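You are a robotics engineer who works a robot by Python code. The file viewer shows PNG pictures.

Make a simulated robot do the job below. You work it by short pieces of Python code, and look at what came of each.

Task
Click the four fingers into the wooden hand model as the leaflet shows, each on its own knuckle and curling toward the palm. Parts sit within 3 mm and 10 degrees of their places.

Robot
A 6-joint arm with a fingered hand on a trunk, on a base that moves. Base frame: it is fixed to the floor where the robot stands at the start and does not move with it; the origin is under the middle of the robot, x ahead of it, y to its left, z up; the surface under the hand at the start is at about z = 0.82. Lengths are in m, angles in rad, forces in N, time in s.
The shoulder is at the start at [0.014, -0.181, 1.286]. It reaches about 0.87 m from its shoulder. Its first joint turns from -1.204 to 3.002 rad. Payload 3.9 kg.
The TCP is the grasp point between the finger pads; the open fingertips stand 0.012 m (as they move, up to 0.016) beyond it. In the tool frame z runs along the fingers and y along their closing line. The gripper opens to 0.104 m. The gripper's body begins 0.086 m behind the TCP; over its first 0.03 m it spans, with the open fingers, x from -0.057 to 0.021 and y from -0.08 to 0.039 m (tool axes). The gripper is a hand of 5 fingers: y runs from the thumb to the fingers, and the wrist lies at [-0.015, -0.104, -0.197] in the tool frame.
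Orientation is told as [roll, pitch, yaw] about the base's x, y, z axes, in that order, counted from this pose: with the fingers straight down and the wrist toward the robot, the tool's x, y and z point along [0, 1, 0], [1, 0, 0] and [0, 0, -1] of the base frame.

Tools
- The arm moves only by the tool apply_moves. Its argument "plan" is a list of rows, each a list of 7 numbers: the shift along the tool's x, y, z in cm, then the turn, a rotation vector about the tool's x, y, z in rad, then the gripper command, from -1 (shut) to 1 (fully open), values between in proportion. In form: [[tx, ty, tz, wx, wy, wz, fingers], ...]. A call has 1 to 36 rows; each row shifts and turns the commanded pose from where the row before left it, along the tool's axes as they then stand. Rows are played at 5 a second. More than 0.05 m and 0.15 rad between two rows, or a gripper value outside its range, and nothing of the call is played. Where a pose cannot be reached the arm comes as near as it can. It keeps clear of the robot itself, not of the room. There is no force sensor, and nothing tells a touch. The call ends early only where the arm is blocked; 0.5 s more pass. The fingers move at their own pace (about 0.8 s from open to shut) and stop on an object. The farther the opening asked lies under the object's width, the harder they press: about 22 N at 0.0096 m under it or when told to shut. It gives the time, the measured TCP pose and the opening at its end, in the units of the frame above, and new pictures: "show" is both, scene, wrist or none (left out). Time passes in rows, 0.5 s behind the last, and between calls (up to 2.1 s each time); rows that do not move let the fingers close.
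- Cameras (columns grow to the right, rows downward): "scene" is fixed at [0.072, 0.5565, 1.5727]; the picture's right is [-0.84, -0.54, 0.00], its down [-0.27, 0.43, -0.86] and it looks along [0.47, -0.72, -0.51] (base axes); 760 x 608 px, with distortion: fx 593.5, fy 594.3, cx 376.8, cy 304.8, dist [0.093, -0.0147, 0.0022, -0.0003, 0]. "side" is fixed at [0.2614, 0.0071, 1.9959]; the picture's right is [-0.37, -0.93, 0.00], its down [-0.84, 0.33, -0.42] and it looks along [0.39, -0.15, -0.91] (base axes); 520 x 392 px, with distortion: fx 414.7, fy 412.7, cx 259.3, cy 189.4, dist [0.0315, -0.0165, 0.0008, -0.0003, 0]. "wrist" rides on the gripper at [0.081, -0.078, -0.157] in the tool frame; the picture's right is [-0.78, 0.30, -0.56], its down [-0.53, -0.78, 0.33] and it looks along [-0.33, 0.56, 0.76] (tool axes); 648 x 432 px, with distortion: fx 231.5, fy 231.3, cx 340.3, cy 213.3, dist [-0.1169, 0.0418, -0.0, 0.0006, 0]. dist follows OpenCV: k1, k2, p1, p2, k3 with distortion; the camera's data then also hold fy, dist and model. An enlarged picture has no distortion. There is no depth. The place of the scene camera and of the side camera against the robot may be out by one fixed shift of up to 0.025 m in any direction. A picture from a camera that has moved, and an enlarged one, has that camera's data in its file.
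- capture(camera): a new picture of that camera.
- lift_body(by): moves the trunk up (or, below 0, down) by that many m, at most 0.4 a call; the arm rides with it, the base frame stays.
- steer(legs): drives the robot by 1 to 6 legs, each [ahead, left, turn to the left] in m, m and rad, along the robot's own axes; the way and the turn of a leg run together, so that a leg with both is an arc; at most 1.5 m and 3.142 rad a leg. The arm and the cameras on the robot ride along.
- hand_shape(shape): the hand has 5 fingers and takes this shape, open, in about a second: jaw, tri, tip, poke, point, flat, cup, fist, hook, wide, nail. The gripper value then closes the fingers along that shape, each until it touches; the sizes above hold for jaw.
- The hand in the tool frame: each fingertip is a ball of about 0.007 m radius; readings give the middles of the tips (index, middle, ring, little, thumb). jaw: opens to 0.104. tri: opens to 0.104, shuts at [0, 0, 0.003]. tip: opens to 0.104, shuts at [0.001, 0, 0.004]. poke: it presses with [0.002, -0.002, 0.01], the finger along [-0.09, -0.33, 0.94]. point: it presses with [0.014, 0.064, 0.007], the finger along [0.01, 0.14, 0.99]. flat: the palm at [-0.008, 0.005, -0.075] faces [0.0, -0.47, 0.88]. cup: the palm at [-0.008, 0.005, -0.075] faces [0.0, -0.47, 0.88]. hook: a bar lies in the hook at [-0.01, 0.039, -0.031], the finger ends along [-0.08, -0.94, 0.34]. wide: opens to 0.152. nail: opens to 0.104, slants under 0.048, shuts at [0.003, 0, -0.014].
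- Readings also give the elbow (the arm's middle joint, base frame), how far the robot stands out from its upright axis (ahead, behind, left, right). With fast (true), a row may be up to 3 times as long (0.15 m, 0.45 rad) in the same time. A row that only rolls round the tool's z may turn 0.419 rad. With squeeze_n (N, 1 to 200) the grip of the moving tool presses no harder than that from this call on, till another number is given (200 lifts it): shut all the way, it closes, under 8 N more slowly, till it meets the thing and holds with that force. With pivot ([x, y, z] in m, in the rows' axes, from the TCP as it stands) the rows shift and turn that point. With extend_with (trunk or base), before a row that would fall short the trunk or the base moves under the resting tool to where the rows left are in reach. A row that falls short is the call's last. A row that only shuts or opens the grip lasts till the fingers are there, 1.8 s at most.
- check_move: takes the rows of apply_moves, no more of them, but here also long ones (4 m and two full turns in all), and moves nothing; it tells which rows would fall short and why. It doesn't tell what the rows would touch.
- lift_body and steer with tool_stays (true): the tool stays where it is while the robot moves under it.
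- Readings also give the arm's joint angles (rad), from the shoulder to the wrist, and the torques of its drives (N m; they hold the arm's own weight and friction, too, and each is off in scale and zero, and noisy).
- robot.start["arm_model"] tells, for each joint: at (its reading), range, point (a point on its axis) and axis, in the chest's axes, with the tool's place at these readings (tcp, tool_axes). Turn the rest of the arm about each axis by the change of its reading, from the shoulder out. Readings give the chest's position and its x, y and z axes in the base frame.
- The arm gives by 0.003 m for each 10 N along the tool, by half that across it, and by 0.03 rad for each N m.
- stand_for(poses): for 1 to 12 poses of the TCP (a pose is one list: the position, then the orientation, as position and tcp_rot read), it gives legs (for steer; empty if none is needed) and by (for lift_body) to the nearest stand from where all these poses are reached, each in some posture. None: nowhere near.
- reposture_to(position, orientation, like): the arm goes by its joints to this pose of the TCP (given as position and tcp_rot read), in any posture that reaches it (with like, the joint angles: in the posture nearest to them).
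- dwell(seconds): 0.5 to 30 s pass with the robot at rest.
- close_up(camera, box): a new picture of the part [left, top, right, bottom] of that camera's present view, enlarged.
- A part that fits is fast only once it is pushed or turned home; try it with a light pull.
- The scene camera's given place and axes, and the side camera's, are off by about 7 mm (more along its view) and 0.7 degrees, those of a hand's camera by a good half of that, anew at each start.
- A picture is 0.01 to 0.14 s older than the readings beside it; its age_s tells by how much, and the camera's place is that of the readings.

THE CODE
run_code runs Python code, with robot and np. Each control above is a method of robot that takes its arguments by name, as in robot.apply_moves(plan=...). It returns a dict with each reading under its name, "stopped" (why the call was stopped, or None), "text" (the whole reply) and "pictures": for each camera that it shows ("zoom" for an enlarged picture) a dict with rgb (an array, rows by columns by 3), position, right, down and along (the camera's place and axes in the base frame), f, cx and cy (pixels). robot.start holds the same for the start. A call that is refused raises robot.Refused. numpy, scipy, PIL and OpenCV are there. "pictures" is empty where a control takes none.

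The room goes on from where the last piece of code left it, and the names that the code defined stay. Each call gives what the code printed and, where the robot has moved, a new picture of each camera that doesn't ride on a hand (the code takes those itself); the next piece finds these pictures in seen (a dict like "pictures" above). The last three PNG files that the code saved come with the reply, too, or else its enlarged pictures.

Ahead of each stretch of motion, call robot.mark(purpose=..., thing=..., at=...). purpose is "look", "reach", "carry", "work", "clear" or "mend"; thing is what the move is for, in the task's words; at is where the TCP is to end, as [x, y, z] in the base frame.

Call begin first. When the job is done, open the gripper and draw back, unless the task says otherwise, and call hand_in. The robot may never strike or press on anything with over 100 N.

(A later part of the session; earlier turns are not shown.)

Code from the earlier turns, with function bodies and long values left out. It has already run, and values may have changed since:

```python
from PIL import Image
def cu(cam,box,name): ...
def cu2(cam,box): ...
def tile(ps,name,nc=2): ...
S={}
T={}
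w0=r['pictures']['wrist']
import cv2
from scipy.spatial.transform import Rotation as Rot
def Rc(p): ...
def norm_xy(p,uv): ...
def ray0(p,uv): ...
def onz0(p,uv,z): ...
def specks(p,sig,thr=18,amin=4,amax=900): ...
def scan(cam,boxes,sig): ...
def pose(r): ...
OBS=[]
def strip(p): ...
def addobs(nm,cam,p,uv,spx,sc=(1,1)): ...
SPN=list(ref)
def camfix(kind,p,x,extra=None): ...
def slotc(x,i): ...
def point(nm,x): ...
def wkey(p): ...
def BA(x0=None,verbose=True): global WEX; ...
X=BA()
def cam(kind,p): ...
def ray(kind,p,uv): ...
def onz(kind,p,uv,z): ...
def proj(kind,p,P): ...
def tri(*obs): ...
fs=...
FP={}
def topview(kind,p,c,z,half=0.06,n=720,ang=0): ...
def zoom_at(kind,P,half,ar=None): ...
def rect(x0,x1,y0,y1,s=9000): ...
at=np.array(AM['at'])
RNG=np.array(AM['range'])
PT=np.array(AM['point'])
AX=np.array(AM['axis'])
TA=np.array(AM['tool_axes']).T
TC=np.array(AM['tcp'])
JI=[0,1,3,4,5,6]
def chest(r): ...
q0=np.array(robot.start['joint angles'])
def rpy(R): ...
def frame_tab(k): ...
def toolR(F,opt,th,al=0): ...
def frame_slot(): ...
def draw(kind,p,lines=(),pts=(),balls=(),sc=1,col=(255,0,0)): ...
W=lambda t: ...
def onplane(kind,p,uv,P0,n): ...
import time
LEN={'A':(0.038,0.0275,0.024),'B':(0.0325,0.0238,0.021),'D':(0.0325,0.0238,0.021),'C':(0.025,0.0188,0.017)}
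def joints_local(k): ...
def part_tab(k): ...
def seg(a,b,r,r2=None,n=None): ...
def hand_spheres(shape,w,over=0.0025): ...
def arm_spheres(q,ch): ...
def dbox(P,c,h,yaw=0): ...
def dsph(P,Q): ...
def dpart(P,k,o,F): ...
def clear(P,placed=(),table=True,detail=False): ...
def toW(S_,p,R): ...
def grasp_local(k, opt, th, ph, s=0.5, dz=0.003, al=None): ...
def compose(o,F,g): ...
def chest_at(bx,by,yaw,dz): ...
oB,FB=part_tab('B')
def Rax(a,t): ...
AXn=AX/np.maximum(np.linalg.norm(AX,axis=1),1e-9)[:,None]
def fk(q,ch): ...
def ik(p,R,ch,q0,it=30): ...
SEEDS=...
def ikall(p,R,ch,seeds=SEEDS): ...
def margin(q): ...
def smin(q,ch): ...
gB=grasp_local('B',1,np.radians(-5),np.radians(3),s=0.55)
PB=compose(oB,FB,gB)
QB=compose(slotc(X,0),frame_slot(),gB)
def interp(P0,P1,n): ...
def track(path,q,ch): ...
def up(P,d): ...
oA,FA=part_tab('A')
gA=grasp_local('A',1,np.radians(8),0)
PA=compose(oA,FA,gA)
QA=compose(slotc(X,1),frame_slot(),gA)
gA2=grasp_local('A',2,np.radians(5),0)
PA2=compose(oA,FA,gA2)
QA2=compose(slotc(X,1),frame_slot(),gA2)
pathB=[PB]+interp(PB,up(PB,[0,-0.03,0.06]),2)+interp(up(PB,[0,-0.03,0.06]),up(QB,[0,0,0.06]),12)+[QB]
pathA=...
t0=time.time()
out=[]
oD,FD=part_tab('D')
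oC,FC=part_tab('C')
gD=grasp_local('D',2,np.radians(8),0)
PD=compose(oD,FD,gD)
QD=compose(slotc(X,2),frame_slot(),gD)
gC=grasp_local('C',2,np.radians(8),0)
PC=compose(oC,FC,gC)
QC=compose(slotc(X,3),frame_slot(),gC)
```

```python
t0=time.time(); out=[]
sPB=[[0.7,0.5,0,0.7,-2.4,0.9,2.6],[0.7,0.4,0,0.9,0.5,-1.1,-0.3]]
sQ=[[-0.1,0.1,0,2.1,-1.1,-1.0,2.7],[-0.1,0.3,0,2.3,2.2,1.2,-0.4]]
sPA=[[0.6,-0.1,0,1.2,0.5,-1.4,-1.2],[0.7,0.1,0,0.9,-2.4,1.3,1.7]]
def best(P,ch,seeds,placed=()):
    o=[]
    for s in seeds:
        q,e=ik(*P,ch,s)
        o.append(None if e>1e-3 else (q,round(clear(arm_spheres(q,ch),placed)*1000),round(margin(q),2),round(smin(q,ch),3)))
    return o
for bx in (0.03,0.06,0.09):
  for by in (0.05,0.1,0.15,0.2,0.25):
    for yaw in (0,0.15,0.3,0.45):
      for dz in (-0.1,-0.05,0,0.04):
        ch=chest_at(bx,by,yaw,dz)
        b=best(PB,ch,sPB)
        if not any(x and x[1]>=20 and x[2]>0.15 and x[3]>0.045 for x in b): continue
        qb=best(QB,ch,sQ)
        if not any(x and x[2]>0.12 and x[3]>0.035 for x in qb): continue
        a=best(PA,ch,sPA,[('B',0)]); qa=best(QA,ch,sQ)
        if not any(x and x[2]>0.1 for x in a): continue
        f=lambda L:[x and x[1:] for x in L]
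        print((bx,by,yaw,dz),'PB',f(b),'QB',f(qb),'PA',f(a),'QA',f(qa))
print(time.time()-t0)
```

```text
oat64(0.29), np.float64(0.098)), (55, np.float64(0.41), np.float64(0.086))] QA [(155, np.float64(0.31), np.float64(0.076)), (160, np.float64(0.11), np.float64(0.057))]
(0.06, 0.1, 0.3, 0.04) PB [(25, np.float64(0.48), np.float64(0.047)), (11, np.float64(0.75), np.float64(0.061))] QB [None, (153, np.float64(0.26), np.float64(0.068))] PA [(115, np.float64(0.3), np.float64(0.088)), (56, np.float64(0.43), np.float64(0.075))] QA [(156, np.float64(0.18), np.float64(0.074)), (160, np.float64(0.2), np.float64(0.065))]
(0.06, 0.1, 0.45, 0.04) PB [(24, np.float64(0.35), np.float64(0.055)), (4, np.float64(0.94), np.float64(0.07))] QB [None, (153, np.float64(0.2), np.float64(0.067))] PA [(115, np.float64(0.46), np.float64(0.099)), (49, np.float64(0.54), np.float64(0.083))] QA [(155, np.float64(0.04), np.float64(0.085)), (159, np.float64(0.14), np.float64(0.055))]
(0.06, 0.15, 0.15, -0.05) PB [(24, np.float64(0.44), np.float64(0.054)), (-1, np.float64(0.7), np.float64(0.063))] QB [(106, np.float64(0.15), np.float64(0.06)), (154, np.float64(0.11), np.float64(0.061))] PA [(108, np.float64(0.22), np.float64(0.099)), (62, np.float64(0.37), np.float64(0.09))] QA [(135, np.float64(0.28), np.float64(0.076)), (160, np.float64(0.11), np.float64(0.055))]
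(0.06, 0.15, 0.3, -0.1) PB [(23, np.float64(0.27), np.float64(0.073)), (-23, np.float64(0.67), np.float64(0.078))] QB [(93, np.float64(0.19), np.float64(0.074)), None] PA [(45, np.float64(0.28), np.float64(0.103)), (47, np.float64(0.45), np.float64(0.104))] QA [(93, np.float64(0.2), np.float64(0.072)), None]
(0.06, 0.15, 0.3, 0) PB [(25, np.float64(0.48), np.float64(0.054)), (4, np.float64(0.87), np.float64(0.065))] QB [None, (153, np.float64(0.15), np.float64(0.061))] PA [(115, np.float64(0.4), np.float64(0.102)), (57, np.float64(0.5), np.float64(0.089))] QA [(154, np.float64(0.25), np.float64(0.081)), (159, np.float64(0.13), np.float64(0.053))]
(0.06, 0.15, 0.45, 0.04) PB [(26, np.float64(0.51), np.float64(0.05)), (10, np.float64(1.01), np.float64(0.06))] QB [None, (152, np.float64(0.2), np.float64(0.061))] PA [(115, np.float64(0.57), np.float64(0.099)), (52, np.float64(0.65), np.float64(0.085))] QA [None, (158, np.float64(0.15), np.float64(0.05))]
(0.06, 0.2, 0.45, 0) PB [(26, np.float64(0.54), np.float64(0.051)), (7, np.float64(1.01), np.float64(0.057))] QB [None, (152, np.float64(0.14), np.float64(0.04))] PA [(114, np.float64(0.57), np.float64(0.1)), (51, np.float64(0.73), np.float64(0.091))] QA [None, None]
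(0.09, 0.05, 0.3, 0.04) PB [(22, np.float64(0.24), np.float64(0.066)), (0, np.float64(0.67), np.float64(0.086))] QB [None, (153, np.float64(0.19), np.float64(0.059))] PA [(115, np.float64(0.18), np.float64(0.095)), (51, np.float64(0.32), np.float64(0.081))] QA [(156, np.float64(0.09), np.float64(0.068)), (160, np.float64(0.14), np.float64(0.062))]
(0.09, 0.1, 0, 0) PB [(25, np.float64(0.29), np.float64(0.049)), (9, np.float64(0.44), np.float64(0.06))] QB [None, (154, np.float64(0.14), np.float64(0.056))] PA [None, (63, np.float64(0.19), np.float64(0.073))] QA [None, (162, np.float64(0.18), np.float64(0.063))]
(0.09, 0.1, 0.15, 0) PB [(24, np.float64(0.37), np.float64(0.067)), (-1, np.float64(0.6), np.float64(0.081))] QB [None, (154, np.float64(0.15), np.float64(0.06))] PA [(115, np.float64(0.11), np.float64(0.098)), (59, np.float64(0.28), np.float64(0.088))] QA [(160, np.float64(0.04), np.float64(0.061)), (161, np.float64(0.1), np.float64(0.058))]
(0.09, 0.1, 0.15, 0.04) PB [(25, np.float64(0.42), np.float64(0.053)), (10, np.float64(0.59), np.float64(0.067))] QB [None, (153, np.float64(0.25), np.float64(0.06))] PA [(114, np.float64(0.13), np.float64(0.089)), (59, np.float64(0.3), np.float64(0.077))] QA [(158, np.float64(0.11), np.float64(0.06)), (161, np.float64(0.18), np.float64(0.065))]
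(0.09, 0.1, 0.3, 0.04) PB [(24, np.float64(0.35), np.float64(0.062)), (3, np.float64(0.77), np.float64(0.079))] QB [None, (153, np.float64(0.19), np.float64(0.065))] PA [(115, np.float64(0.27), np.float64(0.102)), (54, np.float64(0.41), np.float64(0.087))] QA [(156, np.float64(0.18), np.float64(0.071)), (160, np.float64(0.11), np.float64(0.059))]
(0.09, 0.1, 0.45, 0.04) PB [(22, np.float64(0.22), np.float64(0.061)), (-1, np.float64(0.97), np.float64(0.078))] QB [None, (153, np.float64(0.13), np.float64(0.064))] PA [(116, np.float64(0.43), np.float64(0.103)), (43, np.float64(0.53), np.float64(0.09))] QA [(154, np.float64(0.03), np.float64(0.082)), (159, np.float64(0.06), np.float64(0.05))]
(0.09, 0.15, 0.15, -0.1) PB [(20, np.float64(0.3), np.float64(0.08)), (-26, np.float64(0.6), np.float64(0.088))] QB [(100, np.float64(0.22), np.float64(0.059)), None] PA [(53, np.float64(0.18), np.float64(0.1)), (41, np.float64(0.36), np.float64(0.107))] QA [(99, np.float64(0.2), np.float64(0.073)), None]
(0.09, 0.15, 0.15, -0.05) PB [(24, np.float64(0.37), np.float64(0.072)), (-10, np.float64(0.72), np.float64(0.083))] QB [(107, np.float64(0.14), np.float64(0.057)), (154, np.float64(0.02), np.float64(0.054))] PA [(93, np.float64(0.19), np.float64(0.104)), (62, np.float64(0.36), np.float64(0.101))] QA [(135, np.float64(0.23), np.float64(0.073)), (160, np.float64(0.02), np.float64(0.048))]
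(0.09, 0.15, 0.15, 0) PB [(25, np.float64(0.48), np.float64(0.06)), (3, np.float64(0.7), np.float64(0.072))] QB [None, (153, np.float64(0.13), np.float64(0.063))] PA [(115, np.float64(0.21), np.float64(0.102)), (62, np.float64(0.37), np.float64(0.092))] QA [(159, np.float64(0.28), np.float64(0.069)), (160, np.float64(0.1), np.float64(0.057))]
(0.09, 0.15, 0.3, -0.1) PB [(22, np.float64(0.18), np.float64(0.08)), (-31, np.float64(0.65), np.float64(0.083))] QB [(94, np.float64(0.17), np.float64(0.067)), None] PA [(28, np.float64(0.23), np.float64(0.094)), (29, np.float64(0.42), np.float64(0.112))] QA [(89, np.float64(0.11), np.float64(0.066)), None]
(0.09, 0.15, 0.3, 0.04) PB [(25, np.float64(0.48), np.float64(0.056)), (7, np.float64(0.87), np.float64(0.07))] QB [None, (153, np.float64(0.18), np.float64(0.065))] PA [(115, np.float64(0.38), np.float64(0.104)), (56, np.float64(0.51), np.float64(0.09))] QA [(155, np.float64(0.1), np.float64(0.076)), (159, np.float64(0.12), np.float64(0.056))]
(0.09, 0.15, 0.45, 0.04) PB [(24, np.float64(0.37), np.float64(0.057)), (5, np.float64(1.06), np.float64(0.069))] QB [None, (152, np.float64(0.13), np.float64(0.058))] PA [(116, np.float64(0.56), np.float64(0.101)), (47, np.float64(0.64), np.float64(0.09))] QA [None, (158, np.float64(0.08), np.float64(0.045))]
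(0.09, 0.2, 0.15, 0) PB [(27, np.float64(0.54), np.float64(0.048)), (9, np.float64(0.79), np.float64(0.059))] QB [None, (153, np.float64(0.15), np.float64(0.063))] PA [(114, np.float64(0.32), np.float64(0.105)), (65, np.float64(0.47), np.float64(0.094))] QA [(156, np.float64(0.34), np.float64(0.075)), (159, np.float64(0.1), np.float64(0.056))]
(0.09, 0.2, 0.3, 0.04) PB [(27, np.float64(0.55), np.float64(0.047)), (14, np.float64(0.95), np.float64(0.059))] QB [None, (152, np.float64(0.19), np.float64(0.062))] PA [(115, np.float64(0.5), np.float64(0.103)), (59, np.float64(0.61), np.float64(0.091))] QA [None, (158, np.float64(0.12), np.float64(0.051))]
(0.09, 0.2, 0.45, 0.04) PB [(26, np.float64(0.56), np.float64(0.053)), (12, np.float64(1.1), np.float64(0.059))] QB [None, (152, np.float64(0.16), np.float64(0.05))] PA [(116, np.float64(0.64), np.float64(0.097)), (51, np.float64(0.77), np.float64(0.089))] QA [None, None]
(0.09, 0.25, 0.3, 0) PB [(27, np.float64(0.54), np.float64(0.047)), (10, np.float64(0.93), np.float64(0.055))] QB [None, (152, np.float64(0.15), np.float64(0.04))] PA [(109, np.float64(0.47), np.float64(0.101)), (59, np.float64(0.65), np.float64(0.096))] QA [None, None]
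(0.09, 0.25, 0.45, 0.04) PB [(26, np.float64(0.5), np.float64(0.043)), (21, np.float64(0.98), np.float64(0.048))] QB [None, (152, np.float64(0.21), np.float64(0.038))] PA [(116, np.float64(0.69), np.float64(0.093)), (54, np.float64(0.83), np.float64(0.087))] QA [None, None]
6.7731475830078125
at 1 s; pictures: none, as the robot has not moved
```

```python
def grasp_at(k,opt,th,ph,h,dz=0.003):
    # h: arc length along the part's axis from the shoulder; pinch square to the chord of the two finger contacts
    J=joints_local(k); cum=np.r_[0,np.cumsum(LEN[k])]
    f=lambda s:np.array([np.interp(s,cum,J[:,i]) for i in range(3)])
    ch=f(h+0.0087)-f(h-0.0087); al=np.arctan2(ch[1],ch[0])
    R=toolR(np.eye(3),opt,th,al)@Rot.from_rotvec([ph,0,0]).as_matrix()
    return f(h)+np.array([0,0,-dz])-R[:,2]*0.0035,R
FS=frame_slot()
def evalg(k,i,shape,g,placed,over=0.0025):
    HS=hand_spheres(shape,0.0168,over); o=[]
    for lift in (0,0.006,0.012):
        p,R=compose(slotc(X,i)+[0,0,lift],FS,g); d=clear(toW(HS,p,R),placed,detail=True)
        o.append(d)
    d={kk:round(min(x[kk] for x in o)*1000,1) for kk in o[0] if kk not in('table','shelf','stand')}
    p,R=compose(*part_tab(k),g); d['tab']=round(clear(toW(hand_spheres(shape,0.035),p,R))*1000,1)
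    return {a:float(b) for a,b in d.items()}
for k,i,shape,opt,placed,hs in [('A',1,'tri',1,[('B',0)],(0.026,0.032,0.038,0.045,0.052)),('A',1,'tri',2,[('B',0)],(0.026,0.038,0.052)),('D',2,'jaw',2,[('B',0),('A',1)],(0.022,0.0325,0.044)),('C',3,'jaw',2,[('B',0),('A',1),('D',2)],(0.025,0.034,0.042))]:
    for h in hs:
        res=[]
        for th in (-10,-5,0,5,10,15,20):
            for ph in (-8,-4,0,4,8):
              for dz in (0.003,0.005):
                d=evalg(k,i,shape,grasp_at(k,opt,np.radians(th),np.radians(ph),h,dz),placed)
                if d['tab']>0.3: res.append((min(v for a,v in d.items() if a!='tab'),th,ph,dz,d))
        res.sort(key=lambda r:-r[0])
        for r in res[:2]+[r for r in res if r[2]==0 and r[3]==0.003][:1]: print(k,opt,h,r)
```

```text
A 1 0.026 (1.0, 10, 8, 0.005, {'knuck': 7.6, 'thumb': 1.7, 'f0': 1.0, 'tab': 1.0})
A 1 0.026 (0.5, 10, 4, 0.003, {'knuck': 6.5, 'thumb': 2.0, 'f0': 0.5, 'tab': 0.6})
A 1 0.026 (-0.8, 10, 0, 0.003, {'knuck': 6.8, 'thumb': 3.1, 'f0': -0.8, 'tab': 2.3})
A 1 0.032 (-1.0, 10, 8, 0.005, {'knuck': 11.6, 'thumb': 6.3, 'f0': -1.0, 'tab': 1.0})
A 1 0.032 (-1.3, 5, 8, 0.005, {'knuck': 7.8, 'thumb': 0.7, 'f0': -1.3, 'tab': 1.7})
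A 1 0.032 (-2.9, 0, 0, 0.003, {'knuck': 3.6, 'thumb': -2.5, 'f0': -2.9, 'tab': 3.8})
A 1 0.038 (-1.9, 0, 8, 0.003, {'knuck': 6.3, 'thumb': -1.9, 'f0': -1.5, 'tab': 0.4})
A 1 0.038 (-2.1, 10, 8, 0.005, {'knuck': 15.0, 'thumb': 9.7, 'f0': -2.1, 'tab': 1.0})
A 1 0.038 (-4.2, -5, 0, 0.003, {'knuck': 3.6, 'thumb': -0.2, 'f0': -4.2, 'tab': 3.0})
A 1 0.045 (-1.4, 0, 8, 0.003, {'knuck': 8.4, 'thumb': 3.3, 'f0': -1.4, 'tab': 0.4})
A 1 0.045 (-1.6, 10, 8, 0.005, {'knuck': 18.7, 'thumb': 14.1, 'f0': -1.6, 'tab': 1.0})
A 1 0.045 (-1.7, 20, 0, 0.003, {'knuck': 25.3, 'thumb': 27.1, 'f0': -1.7, 'tab': 0.9})
A 1 0.052 (-0.3, 0, 8, 0.003, {'knuck': 9.5, 'thumb': 9.0, 'f0': -0.3, 'tab': 0.4})
A 1 0.052 (-0.4, 5, 8, 0.005, {'knuck': 16.3, 'thumb': 14.8, 'f0': -0.4, 'tab': 1.7})
A 1 0.052 (-1.8, 10, 0, 0.003, {'knuck': 22.9, 'thumb': 24.5, 'f0': -1.8, 'tab': 2.3})
A 2 0.026 (2.7, -10, -8, 0.003, {'knuck': 9.1, 'thumb': 12.1, 'f0': 2.7, 'tab': 0.9})
A 2 0.026 (2.5, -5, -8, 0.003, {'knuck': 9.9, 'thumb': 18.3, 'f0': 2.5, 'tab': 0.9})
A 2 0.026 (0.6, -10, 0, 0.003, {'knuck': 10.0, 'thumb': 10.6, 'f0': 0.6, 'tab': 2.3})
A 2 0.038 (0.3, -10, -8, 0.003, {'knuck': 23.9, 'thumb': 17.8, 'f0': 0.3, 'tab': 0.9})
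A 2 0.038 (-0.1, -5, -8, 0.003, {'knuck': 24.6, 'thumb': 24.2, 'f0': -0.1, 'tab': 0.9})
A 2 0.038 (-2.1, -10, 0, 0.003, {'knuck': 23.0, 'thumb': 18.7, 'f0': -2.1, 'tab': 2.3})
A 2 0.052 (-2.8, -10, -8, 0.003, {'knuck': 32.8, 'thumb': 26.1, 'f0': -2.8, 'tab': 0.9})
A 2 0.052 (-3.1, -5, -8, 0.003, {'knuck': 35.1, 'thumb': 32.5, 'f0': -3.1, 'tab': 0.9})
A 2 0.052 (-5.2, -10, 0, 0.003, {'knuck': 32.2, 'thumb': 28.5, 'f0': -5.2, 'tab': 2.3})
D 2 0.022 (4.0, 5, -4, 0.003, {'knuck': 4.9, 'thumb': 22.4, 'f0': 10.3, 'f1': 4.0, 'tab': 2.6})
D 2 0.022 (4.0, 10, -4, 0.003, {'knuck': 5.3, 'thumb': 29.2, 'f0': 9.5, 'f1': 4.0, 'tab': 2.6})
D 2 0.022 (3.1, 0, 0, 0.003, {'knuck': 5.0, 'thumb': 14.4, 'f0': 8.7, 'f1': 3.1, 'tab': 3.8})
D 2 0.0325 (3.8, 10, -4, 0.003, {'knuck': 17.7, 'thumb': 34.7, 'f0': 7.9, 'f1': 3.8, 'tab': 2.6})
D 2 0.0325 (3.7, 15, -4, 0.003, {'knuck': 18.0, 'thumb': 41.4, 'f0': 7.6, 'f1': 3.7, 'tab': 2.2})
D 2 0.0325 (2.8, 0, 0, 0.003, {'knuck': 15.0, 'thumb': 21.1, 'f0': 6.1, 'f1': 2.8, 'tab': 3.8})
D 2 0.044 (3.1, 15, 0, 0.003, {'knuck': 27.2, 'thumb': 48.7, 'f0': 3.8, 'f1': 3.1, 'tab': 0.7})
D 2 0.044 (3.0, 10, 0, 0.003, {'knuck': 26.6, 'thumb': 41.9, 'f0': 4.6, 'f1': 3.0, 'tab': 1.9})
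D 2 0.044 (3.1, 15, 0, 0.003, {'knuck': 27.2, 'thumb': 48.7, 'f0': 3.8, 'f1': 3.1, 'tab': 0.7})
C 2 0.025 (3.0, 10, -4, 0.003, {'knuck': 7.7, 'thumb': 24.4, 'f0': 3.0, 'f1': 8.3, 'f2': 3.3, 'tab': 2.6})
C 2 0.025 (3.0, 10, 0, 0.003, {'knuck': 7.1, 'thumb': 24.6, 'f0': 4.8, 'f1': 9.3, 'f2': 3.0, 'tab': 1.9})
C 2 0.025 (3.0, 10, 0, 0.003, {'knuck': 7.1, 'thumb': 24.6, 'f0': 4.8, 'f1': 9.3, 'f2': 3.0, 'tab': 1.9})
C 2 0.034 (2.9, 15, 4, 0.005, {'knuck': 13.0, 'thumb': 37.9, 'f0': 3.8, 'f1': 9.5, 'f2': 2.9, 'tab': 1.1})
C 2 0.034 (2.0, 15, 0, 0.005, {'knuck': 13.5, 'thumb': 36.3, 'f0': 2.8, 'f1': 6.9, 'f2': 2.0, 'tab': 2.7})
C 2 0.034 (1.6, 10, 0, 0.003, {'knuck': 11.9, 'thumb': 28.9, 'f0': 3.7, 'f1': 6.9, 'f2': 1.6, 'tab': 1.9})
C 2 0.042 (2.1, 15, 4, 0.005, {'knuck': 18.0, 'thumb': 42.4, 'f0': 4.3, 'f1': 7.3, 'f2': 2.1, 'tab': 1.1})
C 2 0.042 (1.6, 15, 0, 0.003, {'knuck': 18.6, 'thumb': 40.8, 'f0': 1.8, 'f1': 3.8, 'f2': 1.6, 'tab': 0.7})
C 2 0.042 (1.6, 15, 0, 0.003, {'knuck': 18.6, 'thumb': 40.8, 'f0': 1.8, 'f1': 3.8, 'f2': 1.6, 'tab': 0.7})
at 1 s; pictures: none, as the robot has not moved
```

```python
gB=grasp_at('B',1,np.radians(-5),np.radians(3),0.045)
PB=compose(oB,FB,gB); QB=compose(slotc(X,0),FS,gB)
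gA=grasp_at('A',1,np.radians(12),np.radians(4),0.025); PA=compose(oA,FA,gA); QA=compose(slotc(X,1),FS,gA)
print(PB[0],rpy(PB[1]),QB[0],rpy(QB[1]))
HS=hand_spheres('tri',0.04)
def fullclear(q,ch,HS,placed=(),detail=False):
    p,R,_,_=fk(q,ch); return clear(np.vstack([toW(HS,p,R),arm_spheres(q,ch)]),placed,detail=detail)
def jpath(qa,qb,ch,HS,placed=(),n=12):
    for t in np.linspace(0,1,n+1):
        q=qa+(qb-qa)*t; p,R,pts,_=fk(q,ch); d=fullclear(q,ch,HS,placed,True); k=min(d,key=d.get)
        print('   ',round(t,2),p.round(3),'z',R[:,2].round(2),'elbow',pts[2].round(2),k,round(d[k]*1000))
f=lambda L:[x and (x[0][JI].round(2).tolist(),x[1],float(x[3])) for x in L]
for st in [(0.06,0.15,0.15,-0.05),(0.07,0.17,0.15,-0.05),(0.07,0.17,0.2,-0.07),(0.06,0.15,0.3,0),(0.08,0.2,0.15,-0.04),(0.08,0.2,0.05,-0.04)]:
    ch=chest_at(*st); print(st)
    for nm,P,s in [('PB',PB,sPB[:1]),('QB',QB,sQ),('QB+',up(QB,[0,0,0.06]),sQ),('PA',PA,sPA),('QA',QA,sQ),('QA+',up(QA,[0,0,0.07]),sQ)]: print('  ',nm,f(best(P,ch,s)))
```

```text
[ 0.7406 -0.1013  0.8358] [0.0874 0.0522 0.3133] [ 0.5548 -0.1071  1.036 ] [ 1.6739  0.2917 -1.5509]
(0.06, 0.15, 0.15, -0.05)
   PB [([0.83, 0.47, 0.65, -2.42, 1.06, 2.53], 24, 0.054)]
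   QB [([-0.12, -0.08, 2.06, -1.18, -0.86, 2.86], 106, 0.06), ([-0.14, 0.35, 2.41, 2.37, 1.25, -0.42], 154, 0.061)]
   QB+ [([-0.0, -0.14, 2.19, -1.05, -0.94, 2.56], 147, 0.064), ([-0.01, 0.45, 2.51, 2.5, 1.45, -0.52], 177, 0.05)]
   PA [([0.79, -0.16, 1.05, 0.46, -1.61, -1.54], 96, 0.075), ([0.81, 0.03, 0.8, -2.52, 1.48, 1.38], 73, 0.067)]
   QA [([-0.04, -0.07, 2.06, -1.03, -0.94, 2.31], 115, 0.066), ([-0.05, 0.42, 2.37, 2.51, 1.36, -0.85], 143, 0.061)]
   QA+ [([0.12, -0.12, 2.19, -0.93, -1.09, 2.02], 140, 0.073), ([0.11, 0.53, 2.47, 2.65, 1.58, -0.95], 163, 0.05)]
(0.07, 0.17, 0.15, -0.05)
   PB [([0.79, 0.51, 0.69, -2.38, 1.08, 2.51], 21, 0.057)]
   QB [([-0.16, 0.01, 2.1, -1.12, -0.89, 2.89], 106, 0.062), ([-0.18, 0.5, 2.43, 2.43, 1.33, -0.31], 153, 0.058)]
   QB+ [([-0.04, -0.04, 2.24, -0.99, -1.0, 2.59], 144, 0.066), None]
   PA [([0.73, -0.13, 1.16, 0.48, -1.67, -1.54], 96, 0.084), ([0.76, 0.07, 0.9, -2.49, 1.53, 1.39], 75, 0.076)]
   QA [([-0.08, 0.02, 2.1, -0.97, -0.98, 2.34], 114, 0.068), ([-0.09, 0.57, 2.39, 2.58, 1.42, -0.74], 143, 0.058)]
   QA+ [([0.08, -0.02, 2.24, -0.86, -1.14, 2.05], 136, 0.075), ([0.08, 0.72, 2.48, 2.76, 1.64, -0.8], 178, 0.048)]
(0.07, 0.17, 0.2, -0.07)
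   PB [([0.73, 0.59, 0.81, -2.33, 1.14, 2.59], 20, 0.066)]
   QB [([-0.17, 0.08, 2.18, -1.06, -1.0, 2.86], 101, 0.067), ([-0.18, 0.67, 2.49, 2.5, 1.5, -0.24], 153, 0.051)]
   QB+ [([-0.03, 0.05, 2.31, -0.95, -1.12, 2.58], 130, 0.071), None]
   PA [([0.71, -0.08, 1.27, 0.52, -1.73, -1.47], 92, 0.093), ([0.73, 0.13, 1.01, -2.45, 1.58, 1.46], 71, 0.085)]
   QA [([-0.09, 0.1, 2.18, -0.92, -1.09, 2.33], 109, 0.074), ([-0.09, 0.74, 2.45, 2.66, 1.57, -0.64], 142, 0.051)]
   QA+ [([0.09, 0.08, 2.3, -0.82, -1.27, 2.06], 117, 0.076), None]
(0.06, 0.15, 0.3, 0)
   PB [([0.65, 0.62, 0.66, -2.24, 0.95, 2.52], 26, 0.053)]
   QB [None, ([-0.31, 0.53, 2.37, 2.29, 1.38, -0.1], 153, 0.062)]
   QB+ [([-0.22, 0.16, 2.17, -1.1, -1.1, 2.98], 158, 0.074), ([-0.23, 0.71, 2.49, 2.45, 1.59, -0.16], 175, 0.048)]
   PA [([0.66, 0.0, 1.13, 0.56, -1.53, -1.52], 96, 0.081), ([0.69, 0.19, 0.84, -2.4, 1.38, 1.38], 67, 0.072)]
   QA [([-0.23, 0.18, 2.02, -1.07, -1.07, 2.69], 119, 0.074), ([-0.24, 0.63, 2.34, 2.46, 1.46, -0.52], 142, 0.06)]
   QA+ [([-0.12, 0.18, 2.19, -0.94, -1.2, 2.43], 166, 0.079), ([-0.13, 0.84, 2.47, 2.66, 1.69, -0.54], 176, 0.047)]
(0.08, 0.2, 0.15, -0.04)
   PB [([0.77, 0.56, 0.65, -2.31, 1.06, 2.45], 19, 0.054)]
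   QB [None, ([-0.25, 0.7, 2.42, 2.49, 1.39, -0.13], 153, 0.056)]
   QB+ [([-0.13, 0.16, 2.26, -0.91, -1.06, 2.75], 150, 0.067), None]
   PA [([0.67, -0.08, 1.24, 0.53, -1.7, -1.55], 95, 0.091), ([0.7, 0.12, 0.97, -2.44, 1.55, 1.38], 77, 0.082)]
   QA [([-0.16, 0.18, 2.11, -0.9, -1.01, 2.46], 116, 0.07), ([-0.17, 0.77, 2.38, 2.66, 1.44, -0.55], 142, 0.057)]
   QA+ [([-0.02, 0.18, 2.27, -0.77, -1.19, 2.2], 146, 0.074), None]
(0.08, 0.2, 0.05, -0.04)
   PB [([0.91, 0.43, 0.47, -2.4, 1.02, 2.36], 21, 0.039)]
   QB [([-0.15, 0.01, 2.06, -1.07, -0.79, 2.87], 108, 0.055), ([-0.16, 0.49, 2.38, 2.48, 1.21, -0.32], 153, 0.064)]
   QB+ [([-0.04, -0.04, 2.2, -0.92, -0.91, 2.56], 150, 0.062), ([-0.05, 0.62, 2.48, 2.63, 1.41, -0.38], 176, 0.053)]
   PA [([0.74, -0.18, 1.1, 0.45, -1.67, -1.62], 92, 0.079), ([0.77, 0.02, 0.85, -2.52, 1.53, 1.31], 80, 0.071)]
   QA [([-0.07, 0.01, 2.06, -0.92, -0.88, 2.3], 117, 0.063), ([-0.08, 0.54, 2.34, 2.63, 1.28, -0.77], 143, 0.065)]
   QA+ [([0.08, -0.03, 2.21, -0.79, -1.06, 2.01], 144, 0.073), ([0.08, 0.68, 2.43, 2.79, 1.5, -0.83], 178, 0.054)]
at 1 s; pictures: none, as the robot has not moved
```

```python
ST=(0.07,0.14,0.12,-0.055); ch=chest_at(*ST)
HB1=up(PB,[-0.12,-0.10,0.24])
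qPB=ik(*PB,ch,sPB[0])[0]; qH=ik(*HB1,ch,qPB)[0]; print(qPB,qH,fullclear(qPB,ch,HS,detail=True))
jpath(q0,qH,ch,hand_spheres('tri',0.1))
path=interp(HB1,up(PB,[-0.02,-0.04,0.12]),4)+interp(up(PB,[-0.02,-0.04,0.12]),up(PB,[0,0,0.04]),3)+[PB]
for q in track(path,qH,ch):
    d=fullclear(q,ch,HS,detail=True); print(q.round(2),{k:round(v*1000) for k,v in d.items()})
```

```text
[ 0.8063  0.4341  0.      0.7363 -2.4602  1.104   2.575 ] [ 0.7508  0.9302  0.      1.391  -2.0531  1.6475  2.9017] {'table': np.float64(0.001610650121948983), 'shelf': np.float64(0.0855805770660618), 'knuck': np.float64(0.01944524018625647), 'stand': np.float64(0.06627296555804084), 'thumb': np.float64(0.02292979087684656)}
    0.0 [ 0.533 -0.064  1.153] z [ 0. -0. -1.] elbow [ 0.18 -0.22  1.5 ] knuck 147
    0.08 [ 0.573 -0.035  1.227] z [ 0.24  0.19 -0.95] elbow [ 0.17 -0.26  1.47] shelf 118
    0.17 [ 0.583 -0.018  1.3  ] z [ 0.39  0.37 -0.84] elbow [ 0.16 -0.29  1.44] shelf 113
    0.25 [ 0.571 -0.014  1.356] z [ 0.47  0.49 -0.73] elbow [ 0.15 -0.32  1.41] shelf 133
    0.33 [ 0.549 -0.021  1.385] z [ 0.49  0.57 -0.66] elbow [ 0.14 -0.34  1.37] shelf 162
    0.42 [ 0.53  -0.036  1.388] z [ 0.48  0.59 -0.64] elbow [ 0.15 -0.35  1.33] shelf 187
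    0.5 [ 0.522 -0.058  1.368] z [ 0.48  0.57 -0.67] elbow [ 0.16 -0.36  1.29] shelf 197
    0.58 [ 0.527 -0.084  1.331] z [ 0.46  0.5  -0.73] elbow [ 0.17 -0.37  1.25] shelf 191
    0.67 [ 0.544 -0.114  1.285] z [ 0.44  0.4  -0.8 ] elbow [ 0.19 -0.36  1.21] shelf 170
    0.75 [ 0.567 -0.144  1.232] z [ 0.37  0.29 -0.88] elbow [ 0.21 -0.35  1.18] shelf 141
    0.83 [ 0.59  -0.171  1.177] z [ 0.26  0.19 -0.95] elbow [ 0.23 -0.34  1.15] shelf 110
    0.92 [ 0.609 -0.191  1.124] z [ 0.11  0.11 -0.99] elbow [ 0.26 -0.31  1.12] shelf 85
    1.0 [ 0.621 -0.201  1.076] z [-0.08  0.07 -0.99] elbow [ 0.29 -0.28  1.1 ] shelf 81
[ 0.76  0.83  0.    1.33 -2.15  1.61  2.86] {'table': 204, 'shelf': 60, 'knuck': 76, 'stand': 140, 'thumb': 127}
[ 0.78  0.74  0.    1.25 -2.24  1.56  2.81] {'table': 182, 'shelf': 48, 'knuck': 60, 'stand': 114, 'thumb': 115}
[ 0.8   0.66  0.    1.15 -2.33  1.49  2.76] {'table': 152, 'shelf': 57, 'knuck': 48, 'stand': 96, 'thumb': 108}
[ 0.84  0.58  0.    1.02 -2.4   1.41  2.7 ] {'table': 122, 'shelf': 51, 'knuck': 53, 'stand': 91, 'thumb': 100}
[ 0.83  0.54  0.    0.97 -2.43  1.35  2.69] {'table': 95, 'shelf': 58, 'knuck': 51, 'stand': 84, 'thumb': 81}
[ 0.82  0.5   0.    0.92 -2.45  1.28  2.67] {'table': 68, 'shelf': 58, 'knuck': 50, 'stand': 81, 'thumb': 60}
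[ 0.82  0.45  0.    0.84 -2.48  1.21  2.64] {'table': 42, 'shelf': 62, 'knuck': 36, 'stand': 78, 'thumb': 41}
[ 0.81  0.43  0.    0.74 -2.46  1.1   2.58] {'table': 2, 'shelf': 86, 'knuck': 19, 'stand': 66, 'thumb': 23}
at 1 s; pictures: none, as the robot has not moved
```

```python
robot.mark(purpose='reach',thing='index finger',at=PB[0].round(4).tolist())
r=robot.steer(legs=[[0.059,0.143,0.123]]); print(r['text'])
r=robot.lift_body(by=-0.055); print(r['text']); LAST=r
print(chest_at(*ST))
```

```text
time: 3.0
position: [0.5149, -0.0591, 1.2058]
tcp_rot: [0.003, 0.0, 0.122]
width: 0.1022
shape: tri
fingertips: [[0.0085, 0.0585, 0.003], [-0.009, 0.0591, 0.004], [-0.025, -0.0078, -0.0552], [-0.0377, -0.0098, -0.0622], [0.0001, -0.0606, 0.0017]]
joint angles: [-0.079, 2.539, 0.0, 2.377, 1.421, -0.438, 1.302]
joint torques: [8.78, 5.3, -0.61, -6.42, -0.39, 0.26, 0.07]
elbow: [0.162, -0.2107, 1.554]
trunk travel left (down, up): [-0.388, 0.069]
robot x, y, heading: [0.0481, 0.1462, 0.126]
stands out: [0.512, 0.325, 0.294, 0.449]
chest position: [0.0249, 0.1399, 1.285]
chest axes: [[0.9924, 0.1225, -0.014], [-0.1225, 0.9925, 0.0029], [0.0143, -0.0012, 0.9999]]
time: 4.3
position: [0.5143, -0.0576, 1.154]
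tcp_rot: [0.003, 0.002, 0.122]
width: 0.1022
shape: tri
fingertips: [[0.0085, 0.0585, 0.003], [-0.009, 0.0591, 0.004], [-0.025, -0.0078, -0.0552], [-0.0377, -0.0098, -0.0622], [0.0001, -0.0606, 0.0017]]
joint angles: [-0.024, 2.525, 0.0, 2.398, 1.431, -0.459, 1.293]
joint torques: [7.63, 5.28, -0.59, -6.28, -0.49, 0.22, 0.12]
elbow: [0.1599, -0.215, 1.4938]
trunk travel left (down, up): [-0.333, 0.124]
robot x, y, heading: [0.048, 0.146, 0.126]
stands out: [0.512, 0.325, 0.294, 0.452]
chest position: [0.0312, 0.142, 1.2297]
chest axes: [[0.9916, 0.1225, -0.0415], [-0.1224, 0.9925, 0.0026], [0.0415, 0.0025, 0.9991]]
(array([0.043 , 0.1307, 1.2288]), array([[ 0.9923, -0.1227,  0.0143],
       [ 0.1227,  0.9924, -0.0011],
       [-0.0141,  0.0029,  0.9999]]))
at 4 s; pictures: scene, side
```

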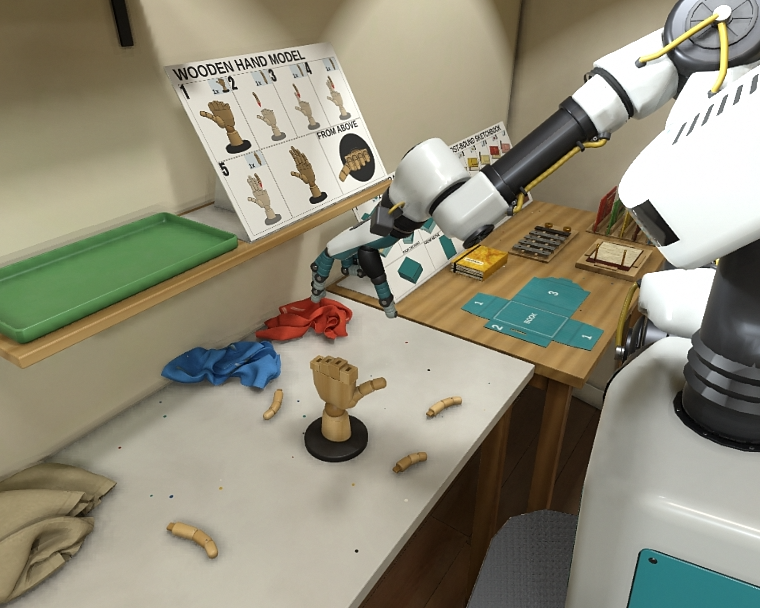

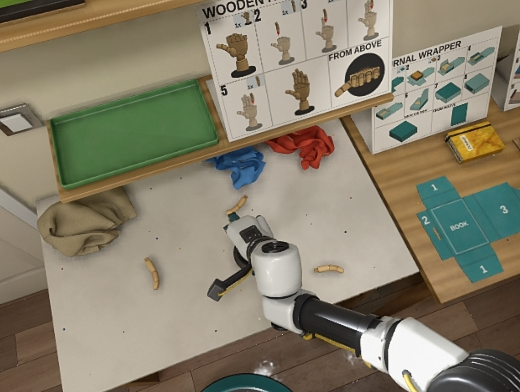

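```python
CH=chest(LAST)
for nm,P,s in [('HB1',HB1,[qH]),('PB',PB,sPB[:1]),('QB',QB,sQ),('QB+',up(QB,[0,0,0.06]),sQ),('PA',PA,sPA),('QA',QA,sQ)]: print('  ',nm,f(best(P,CH,s)))
def add_specks(maxn=14):
    base=robot.capture(camera='wrist')['pictures']['wrist']; n=0; errs=[]
    o,R=cam('wrist',base)
    for nm in SPN:
        P=point(nm,X); q=(P-o)@R.T
        if q[2]<0.05 or np.abs(q[:2]/q[2]).max()>1.3: continue
        u,v=proj('wrist',base,P)[0]
        if not(45<u<603 and 32<v<400): continue
        p=cu2('wrist',[int(u-42),int(v-28),int(u+42),int(v+28)])
        pu=proj('wrist',p,P)[0]
        rad=0.004*p['f']/q[2]
        c=[s for s in specks(p,min(60,max(14,rad*1.5)),amax=rad*rad*3.2+50,amin=10) if np.hypot(s[0]-pu[0],s[1]-pu[1])<0.007*p['f']/q[2]]
        if len(c)!=1: continue
        OBS.append((nm,'wrist',strip(p),norm_xy(p,c[0][:2])[0],5e-4)); n+=1
        errs.append((nm,((np.array(c[0][:2])-pu)*q[2]/p['f']*1000).round(1).tolist()))
    print(n,errs); return base
wb=add_specks()
Image.fromarray(wb['rgb']).save('a.png')
print(wb['position'],pose(LAST)[0]+pose(LAST)[1]@[0.081,-0.078,-0.157], fk(np.array(LAST['joint angles']),CH)[0])
```

```text
HB1 [([0.82, 0.91, 1.31, -2.09, 1.65, 2.84], 165, 0.071)]
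   PB [([0.91, 0.44, 0.59, -2.45, 1.06, 2.5], 23, 0.049)]
   QB [([-0.06, -0.12, 2.05, -1.17, -0.82, 2.81], 106, 0.058), ([-0.08, 0.3, 2.4, 2.38, 1.22, -0.47], 154, 0.062)]
   QB+ [([0.06, -0.19, 2.18, -1.05, -0.92, 2.5], 146, 0.063), ([0.05, 0.39, 2.49, 2.5, 1.41, -0.58], 176, 0.052)]
   PA [([0.85, -0.19, 1.01, 0.44, -1.61, -1.55], 95, 0.071), ([0.87, 0.01, 0.76, -2.54, 1.47, 1.37], 74, 0.063)]
   QA [([0.02, -0.11, 2.05, -1.03, -0.92, 2.25], 115, 0.065), ([0.01, 0.37, 2.36, 2.52, 1.32, -0.91], 143, 0.062)]
13 [('k1', [0.3, 2.3]), ('g1', [-0.3, 2.1]), ('y1', [0.2, 1.6]), ('w2', [-0.9, 1.6]), ('y2', [-0.6, 1.4]), ('r2', [-0.2, 1.3]), ('g3', [0.5, 1.1]), ('k3', [-0.9, 1.2]), ('w3', [-0.1, 1.0]), ('y3', [-0.2, 1.1]), ('r3', [0.3, 1.1]), ('b3', [-0.0, 1.0]), ('g4', [-0.0, 1.1])]
[0.4279 0.0142 1.3113] [0.4274 0.0129 1.3114] [ 0.5135 -0.0541  1.1552]
at 4 s; pictures: a.png
```

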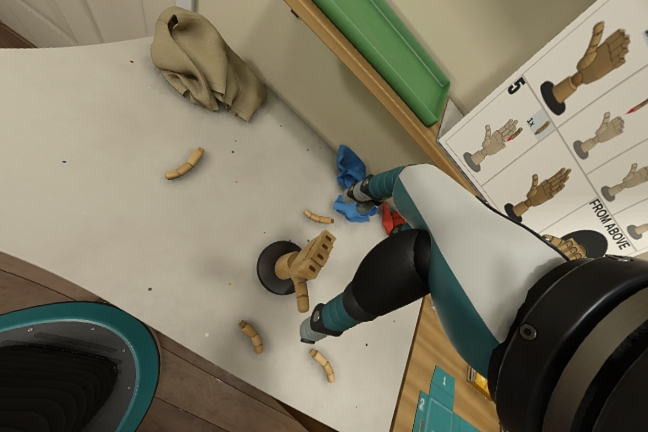

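```python
PAIRS=[(pose(robot.start),strip(w0)),(pose(LAST),strip(wb))]
qH=ik(*HB1,CH,qH)[0]
robot.mark(purpose='reach',thing='index finger',at=HB1[0].round(4).tolist())
r=robot.reposture_to(position=HB1[0].tolist(),orientation=rpy(HB1[1]).tolist(),like=qH.tolist()); print(r['text']); LAST=r
CMD=HB1
print(HB1[0],rpy(HB1[1]),qH)
wb=add_specks(); PAIRS.append((pose(LAST),strip(wb)))
Image.fromarray(wb['rgb']).save('a.png')
```

```text
time: 10.9
position: [0.6208, -0.202, 1.0761]
tcp_rot: [0.09, 0.05, 0.313]
width: 0.1022
shape: tri
fingertips: [[0.0085, 0.0585, 0.003], [-0.009, 0.0591, 0.004], [-0.025, -0.0078, -0.0552], [-0.0377, -0.0098, -0.0622], [0.0001, -0.0606, 0.0017]]
joint angles: [0.827, 0.911, 0.0, 1.34, -2.084, 1.663, 2.866]
joint torques: [13.69, 7.63, -0.6, 4.4, 0.72, -0.55, 0.07]
elbow: [0.2885, -0.2689, 1.1036]
trunk travel left (down, up): [-0.333, 0.124]
robot x, y, heading: [0.048, 0.146, 0.126]
stands out: [0.604, 0.325, 0.294, 0.571]
chest position: [0.0339, 0.1402, 1.2277]
chest axes: [[0.9915, 0.1225, -0.0443], [-0.1224, 0.9925, 0.0039], [0.0445, 0.0016, 0.999]]
[ 0.6206 -0.2013  1.0758] [0.0874 0.0522 0.3133] [ 0.8224  0.909   0.      1.3148 -2.0856  1.65    2.844 ]
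13 [('k1', [1.0, 0.6]), ('g1', [0.4, 0.2]), ('k2', [0.8, -0.1]), ('y1', [1.2, -0.3]), ('b2', [1.3, -0.4]), ('g2', [1.1, -0.4]), ('y2', [0.5, -0.6]), ('r2', [0.9, -0.7]), ('w3', [1.0, -0.9]), ('y3', [1.0, -0.8]), ('r3', [1.7, -1.1]), ('b3', [1.2, -0.9]), ('g4', [1.3, -0.9])]
at 11 s; pictures: scene, side, a.png
```

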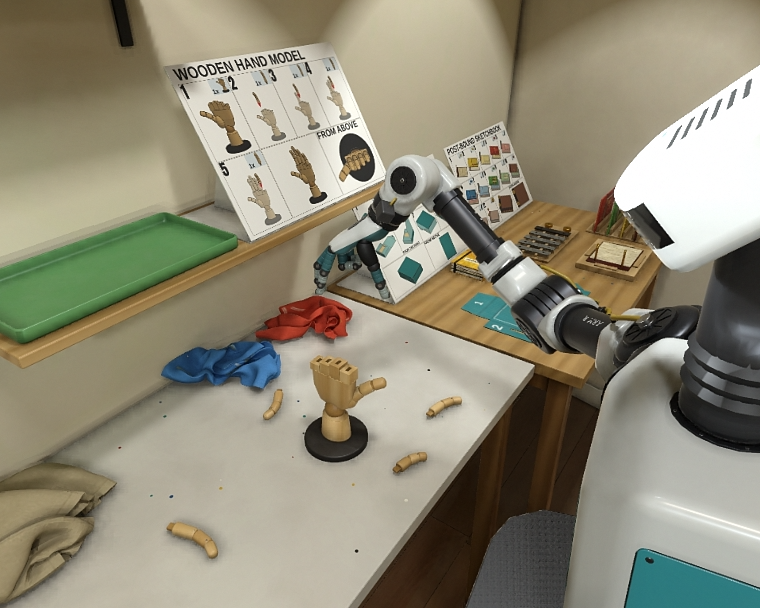

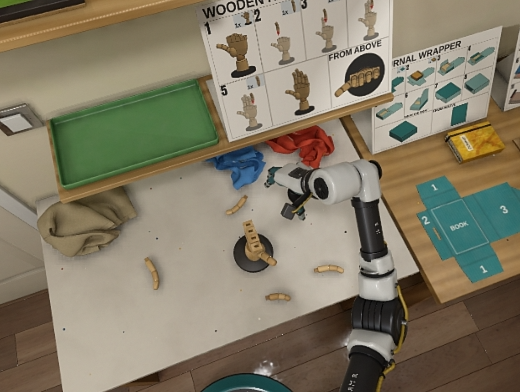

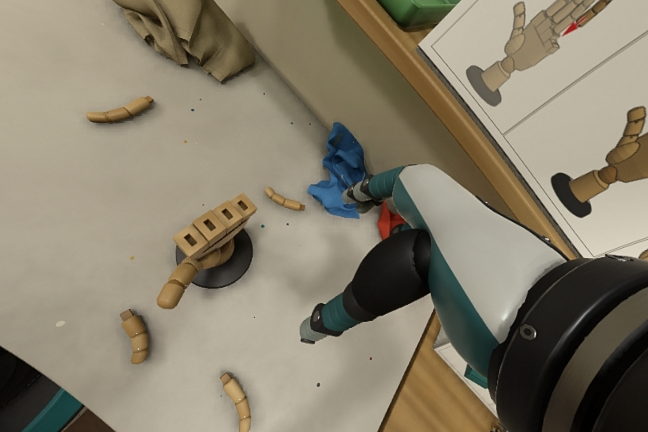

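```python
import inspect
X=BA(X); ZT=X[21]; FS=frame_slot()
def retri():
    for k in fs:
        for n,(a,b) in fs[k].items(): FP[k][n]=tri(('scene',S[k],a),('side',T[k],b))[0]
retri(); oB,FB=part_tab('B'); PB=compose(oB,FB,gB); print(PB[0],rpy(PB[1]))
from scipy.interpolate import CubicSpline
from scipy.spatial.transform import RotationSpline
def gv(w): return float(np.clip(2*w/0.104-1,-1,1))
def smooth(poses,v=0.035,wv=0.12,ease=True,nmin=1):
    # poses: via poses after CMD; returns row poses along a spline
    P=[CMD]+list(poses)
    d=[max(np.linalg.norm(b[0]-a[0])/v,Rot.from_matrix(a[1].T@b[1]).magnitude()/wv,1e-3) for a,b in zip(P[:-1],P[1:])]
    s=np.r_[0,np.cumsum(d)]
    if len(P)>2:
        from scipy.interpolate import PchipInterpolator
        cp=PchipInterpolator(s,np.array([p[0] for p in P])); cr=RotationSpline(s,Rot.from_matrix(np.array([p[1] for p in P])))
        F=lambda t:(cp(t),cr(t).as_matrix())
    else:
        rv=Rot.from_matrix(P[0][1].T@P[1][1]).as_rotvec()
        F=lambda t:(P[0][0]+(P[1][0]-P[0][0])*t/s[-1],P[0][1]@Rot.from_rotvec(rv*t/s[-1]).as_matrix())
    n=max(nmin,int(np.ceil(s[-1]))+(1 if ease and s[-1]>1.5 else 0))
    while True:
        w=np.ones(n)
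        if ease and n>2: w[0]=w[-1]=0.55
        t=np.cumsum(w)/w.sum()*s[-1]; out=[F(x) for x in t]; out[-1]=P[-1]
        Q=[CMD]+out
        if all(np.linalg.norm(b[0]-a[0])<0.049 and Rot.from_matrix(a[1].T@b[1]).magnitude()<0.148 for a,b in zip(Q[:-1],Q[1:])): return out
        n+=1
def rows(path,w):
    ws=np.full(len(path),w) if np.isscalar(w) else w
    o=[];a=CMD
    for b,ww in zip(path,ws):
        o.append([*(a[1].T@(b[0]-a[0])*100).tolist(),*Rot.from_matrix(a[1].T@b[1]).as_rotvec().tolist(),gv(ww)]); a=b
    return o
def play(path,w,**kw):
    global CMD,LAST,WID
    r=robot.apply_moves(plan=rows(path,w),**kw); LAST=r; CMD=path[-1]; WID=w if np.isscalar(w) else w[-1]
    p,R=pose(r)
    print('t',r['time'],'stopped',r['stopped'],'pos',p,'err mm',((p-CMD[0])*1000).round(1),'rot err deg',np.degrees(Rot.from_matrix(R@CMD[1].T).as_rotvec()).round(2),'width',r['width'],'q',np.round(r['joint angles'],2),'chest',r['chest position'])
    if r['stopped']: print(r['text'])
    return r
def check(path,HS,placed=(),show=True):
    ch=chest(LAST); qs=track(path,np.array(LAST['joint angles']),ch)
    if qs is None: print('IK FAIL'); return None
    ds=[]
    for q,P in zip(qs,path):
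        d=clear(np.vstack([toW(HS,*P),arm_spheres(q,ch)]),placed,detail=True); k=min(d,key=d.get); ds.append((k,round(d[k]*1000,1)))
    if show: print(len(path),'rows; clear',[(a,float(b)) for a,b in ds],'margin',round(min(map(margin,qs)),2),'smin',round(min(smin(q,ch) for q in qs),3),'qend',qs[-1].round(2))
    return qs
path=smooth([up(PB,[-0.03,-0.045,0.12]),up(PB,[0,0,0.04])])
check(path,hand_spheres('tri',0.07))
print(robot.check_move(plan=rows(path+[PB],0.036))['text'])
robot.mark(purpose='reach',thing='index finger',at=PB[0].round(4).tolist())
r=play(path,np.linspace(0.095,0.036,len(path)))
wb=add_specks(); PAIRS.append((pose(LAST),strip(wb)))
print(r['fingertips'])
Image.fromarray(wb['rgb']).resize((1296,864),Image.LANCZOS).save('a.png')
z1=zoom_at('scene',CMD[0]+[-0.05,0,0.09],0.17); Image.fromarray(z1['rgb']).save('b.png')
```

```text
rms 0.4344165525946818 max 1.650023527807807
scene [-0.0002 -0.0015 -0.0016  0.0052 -0.0012 -0.0033] 
side [ 0.0006 -0.0006  0.0039 -0.0056 -0.0056  0.0025] 
wrist [ 0.0013  0.0038  0.0059  0.0029  0.0018 -0.0054] [0.001  0.0011 0.0016 0.0015 0.0015 0.002 ] 
shift [ 0.0135 -0.0121  0.0076] zt 0.8216624960990156 0.0018857392866473708 
hand [ 0.561  -0.1038 -0.0321  0.0214  0.9921  0.9969  0.9919  0.984   0.0064  0.0124] 
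  sd [0.0011 0.0013 0.003  0.0001 0.0016 0.0016 0.0016 0.0016 0.0001 0.0001]
extra [[-0.0001  0.      0.0004 -0.0009 -0.0006 -0.0007]
 [ 0.0003 -0.0001  0.0001 -0.0002 -0.001   0.0006]
 [-0.0002  0.0001 -0.0005  0.0005  0.0018  0.0006]]
[ 0.7397 -0.101   0.8364] [0.0874 0.0522 0.3157]
9 rows; clear [('shelf', 71.8), ('shelf', 52.7), ('shelf', 46.1), ('knuck', 52.1), ('knuck', 44.7), ('knuck', 43.6), ('knuck', 46.6), ('knuck', 42.8), ('knuck', 36.3)] margin 0.17 smin 0.063 qend [ 0.9   0.46  0.    0.76 -2.47  1.19  2.6 ]
every row is in reach
fingertips at the last pose, as now bent (base frame): [[0.792, -0.074, 0.831], [0.798, -0.091, 0.829], [0.745, -0.131, 0.889], [0.747, -0.143, 0.895], [0.683, -0.12, 0.838]]
t 13.2 stopped None pos [ 0.7409 -0.0997  0.8754] err mm [ 1.2  1.3 -1. ] rot err deg [ 0.18 -0.07 -0.17] width 0.0375 q [ 0.9   0.46  0.    0.78 -2.48  1.2   2.61] chest [0.0346, 0.1418, 1.2266]
7 [('y1', [-0.6, -0.8]), ('b2', [-0.6, -0.5]), ('g2', [-0.4, -0.6]), ('w3', [0.3, 0.4]), ('y3', [0.5, 0.5]), ('b3', [0.2, 0.8]), ('g4', [0.1, 0.9])]
[[0.0092, 0.0239, 0.0038], [-0.0092, 0.0247, 0.0027], [-0.0251, -0.0068, -0.0563], [-0.0367, -0.0081, -0.0617], [0.0001, -0.0263, 0.0033]]
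at 13 s; pictures: scene, side, a.png, b.png
```

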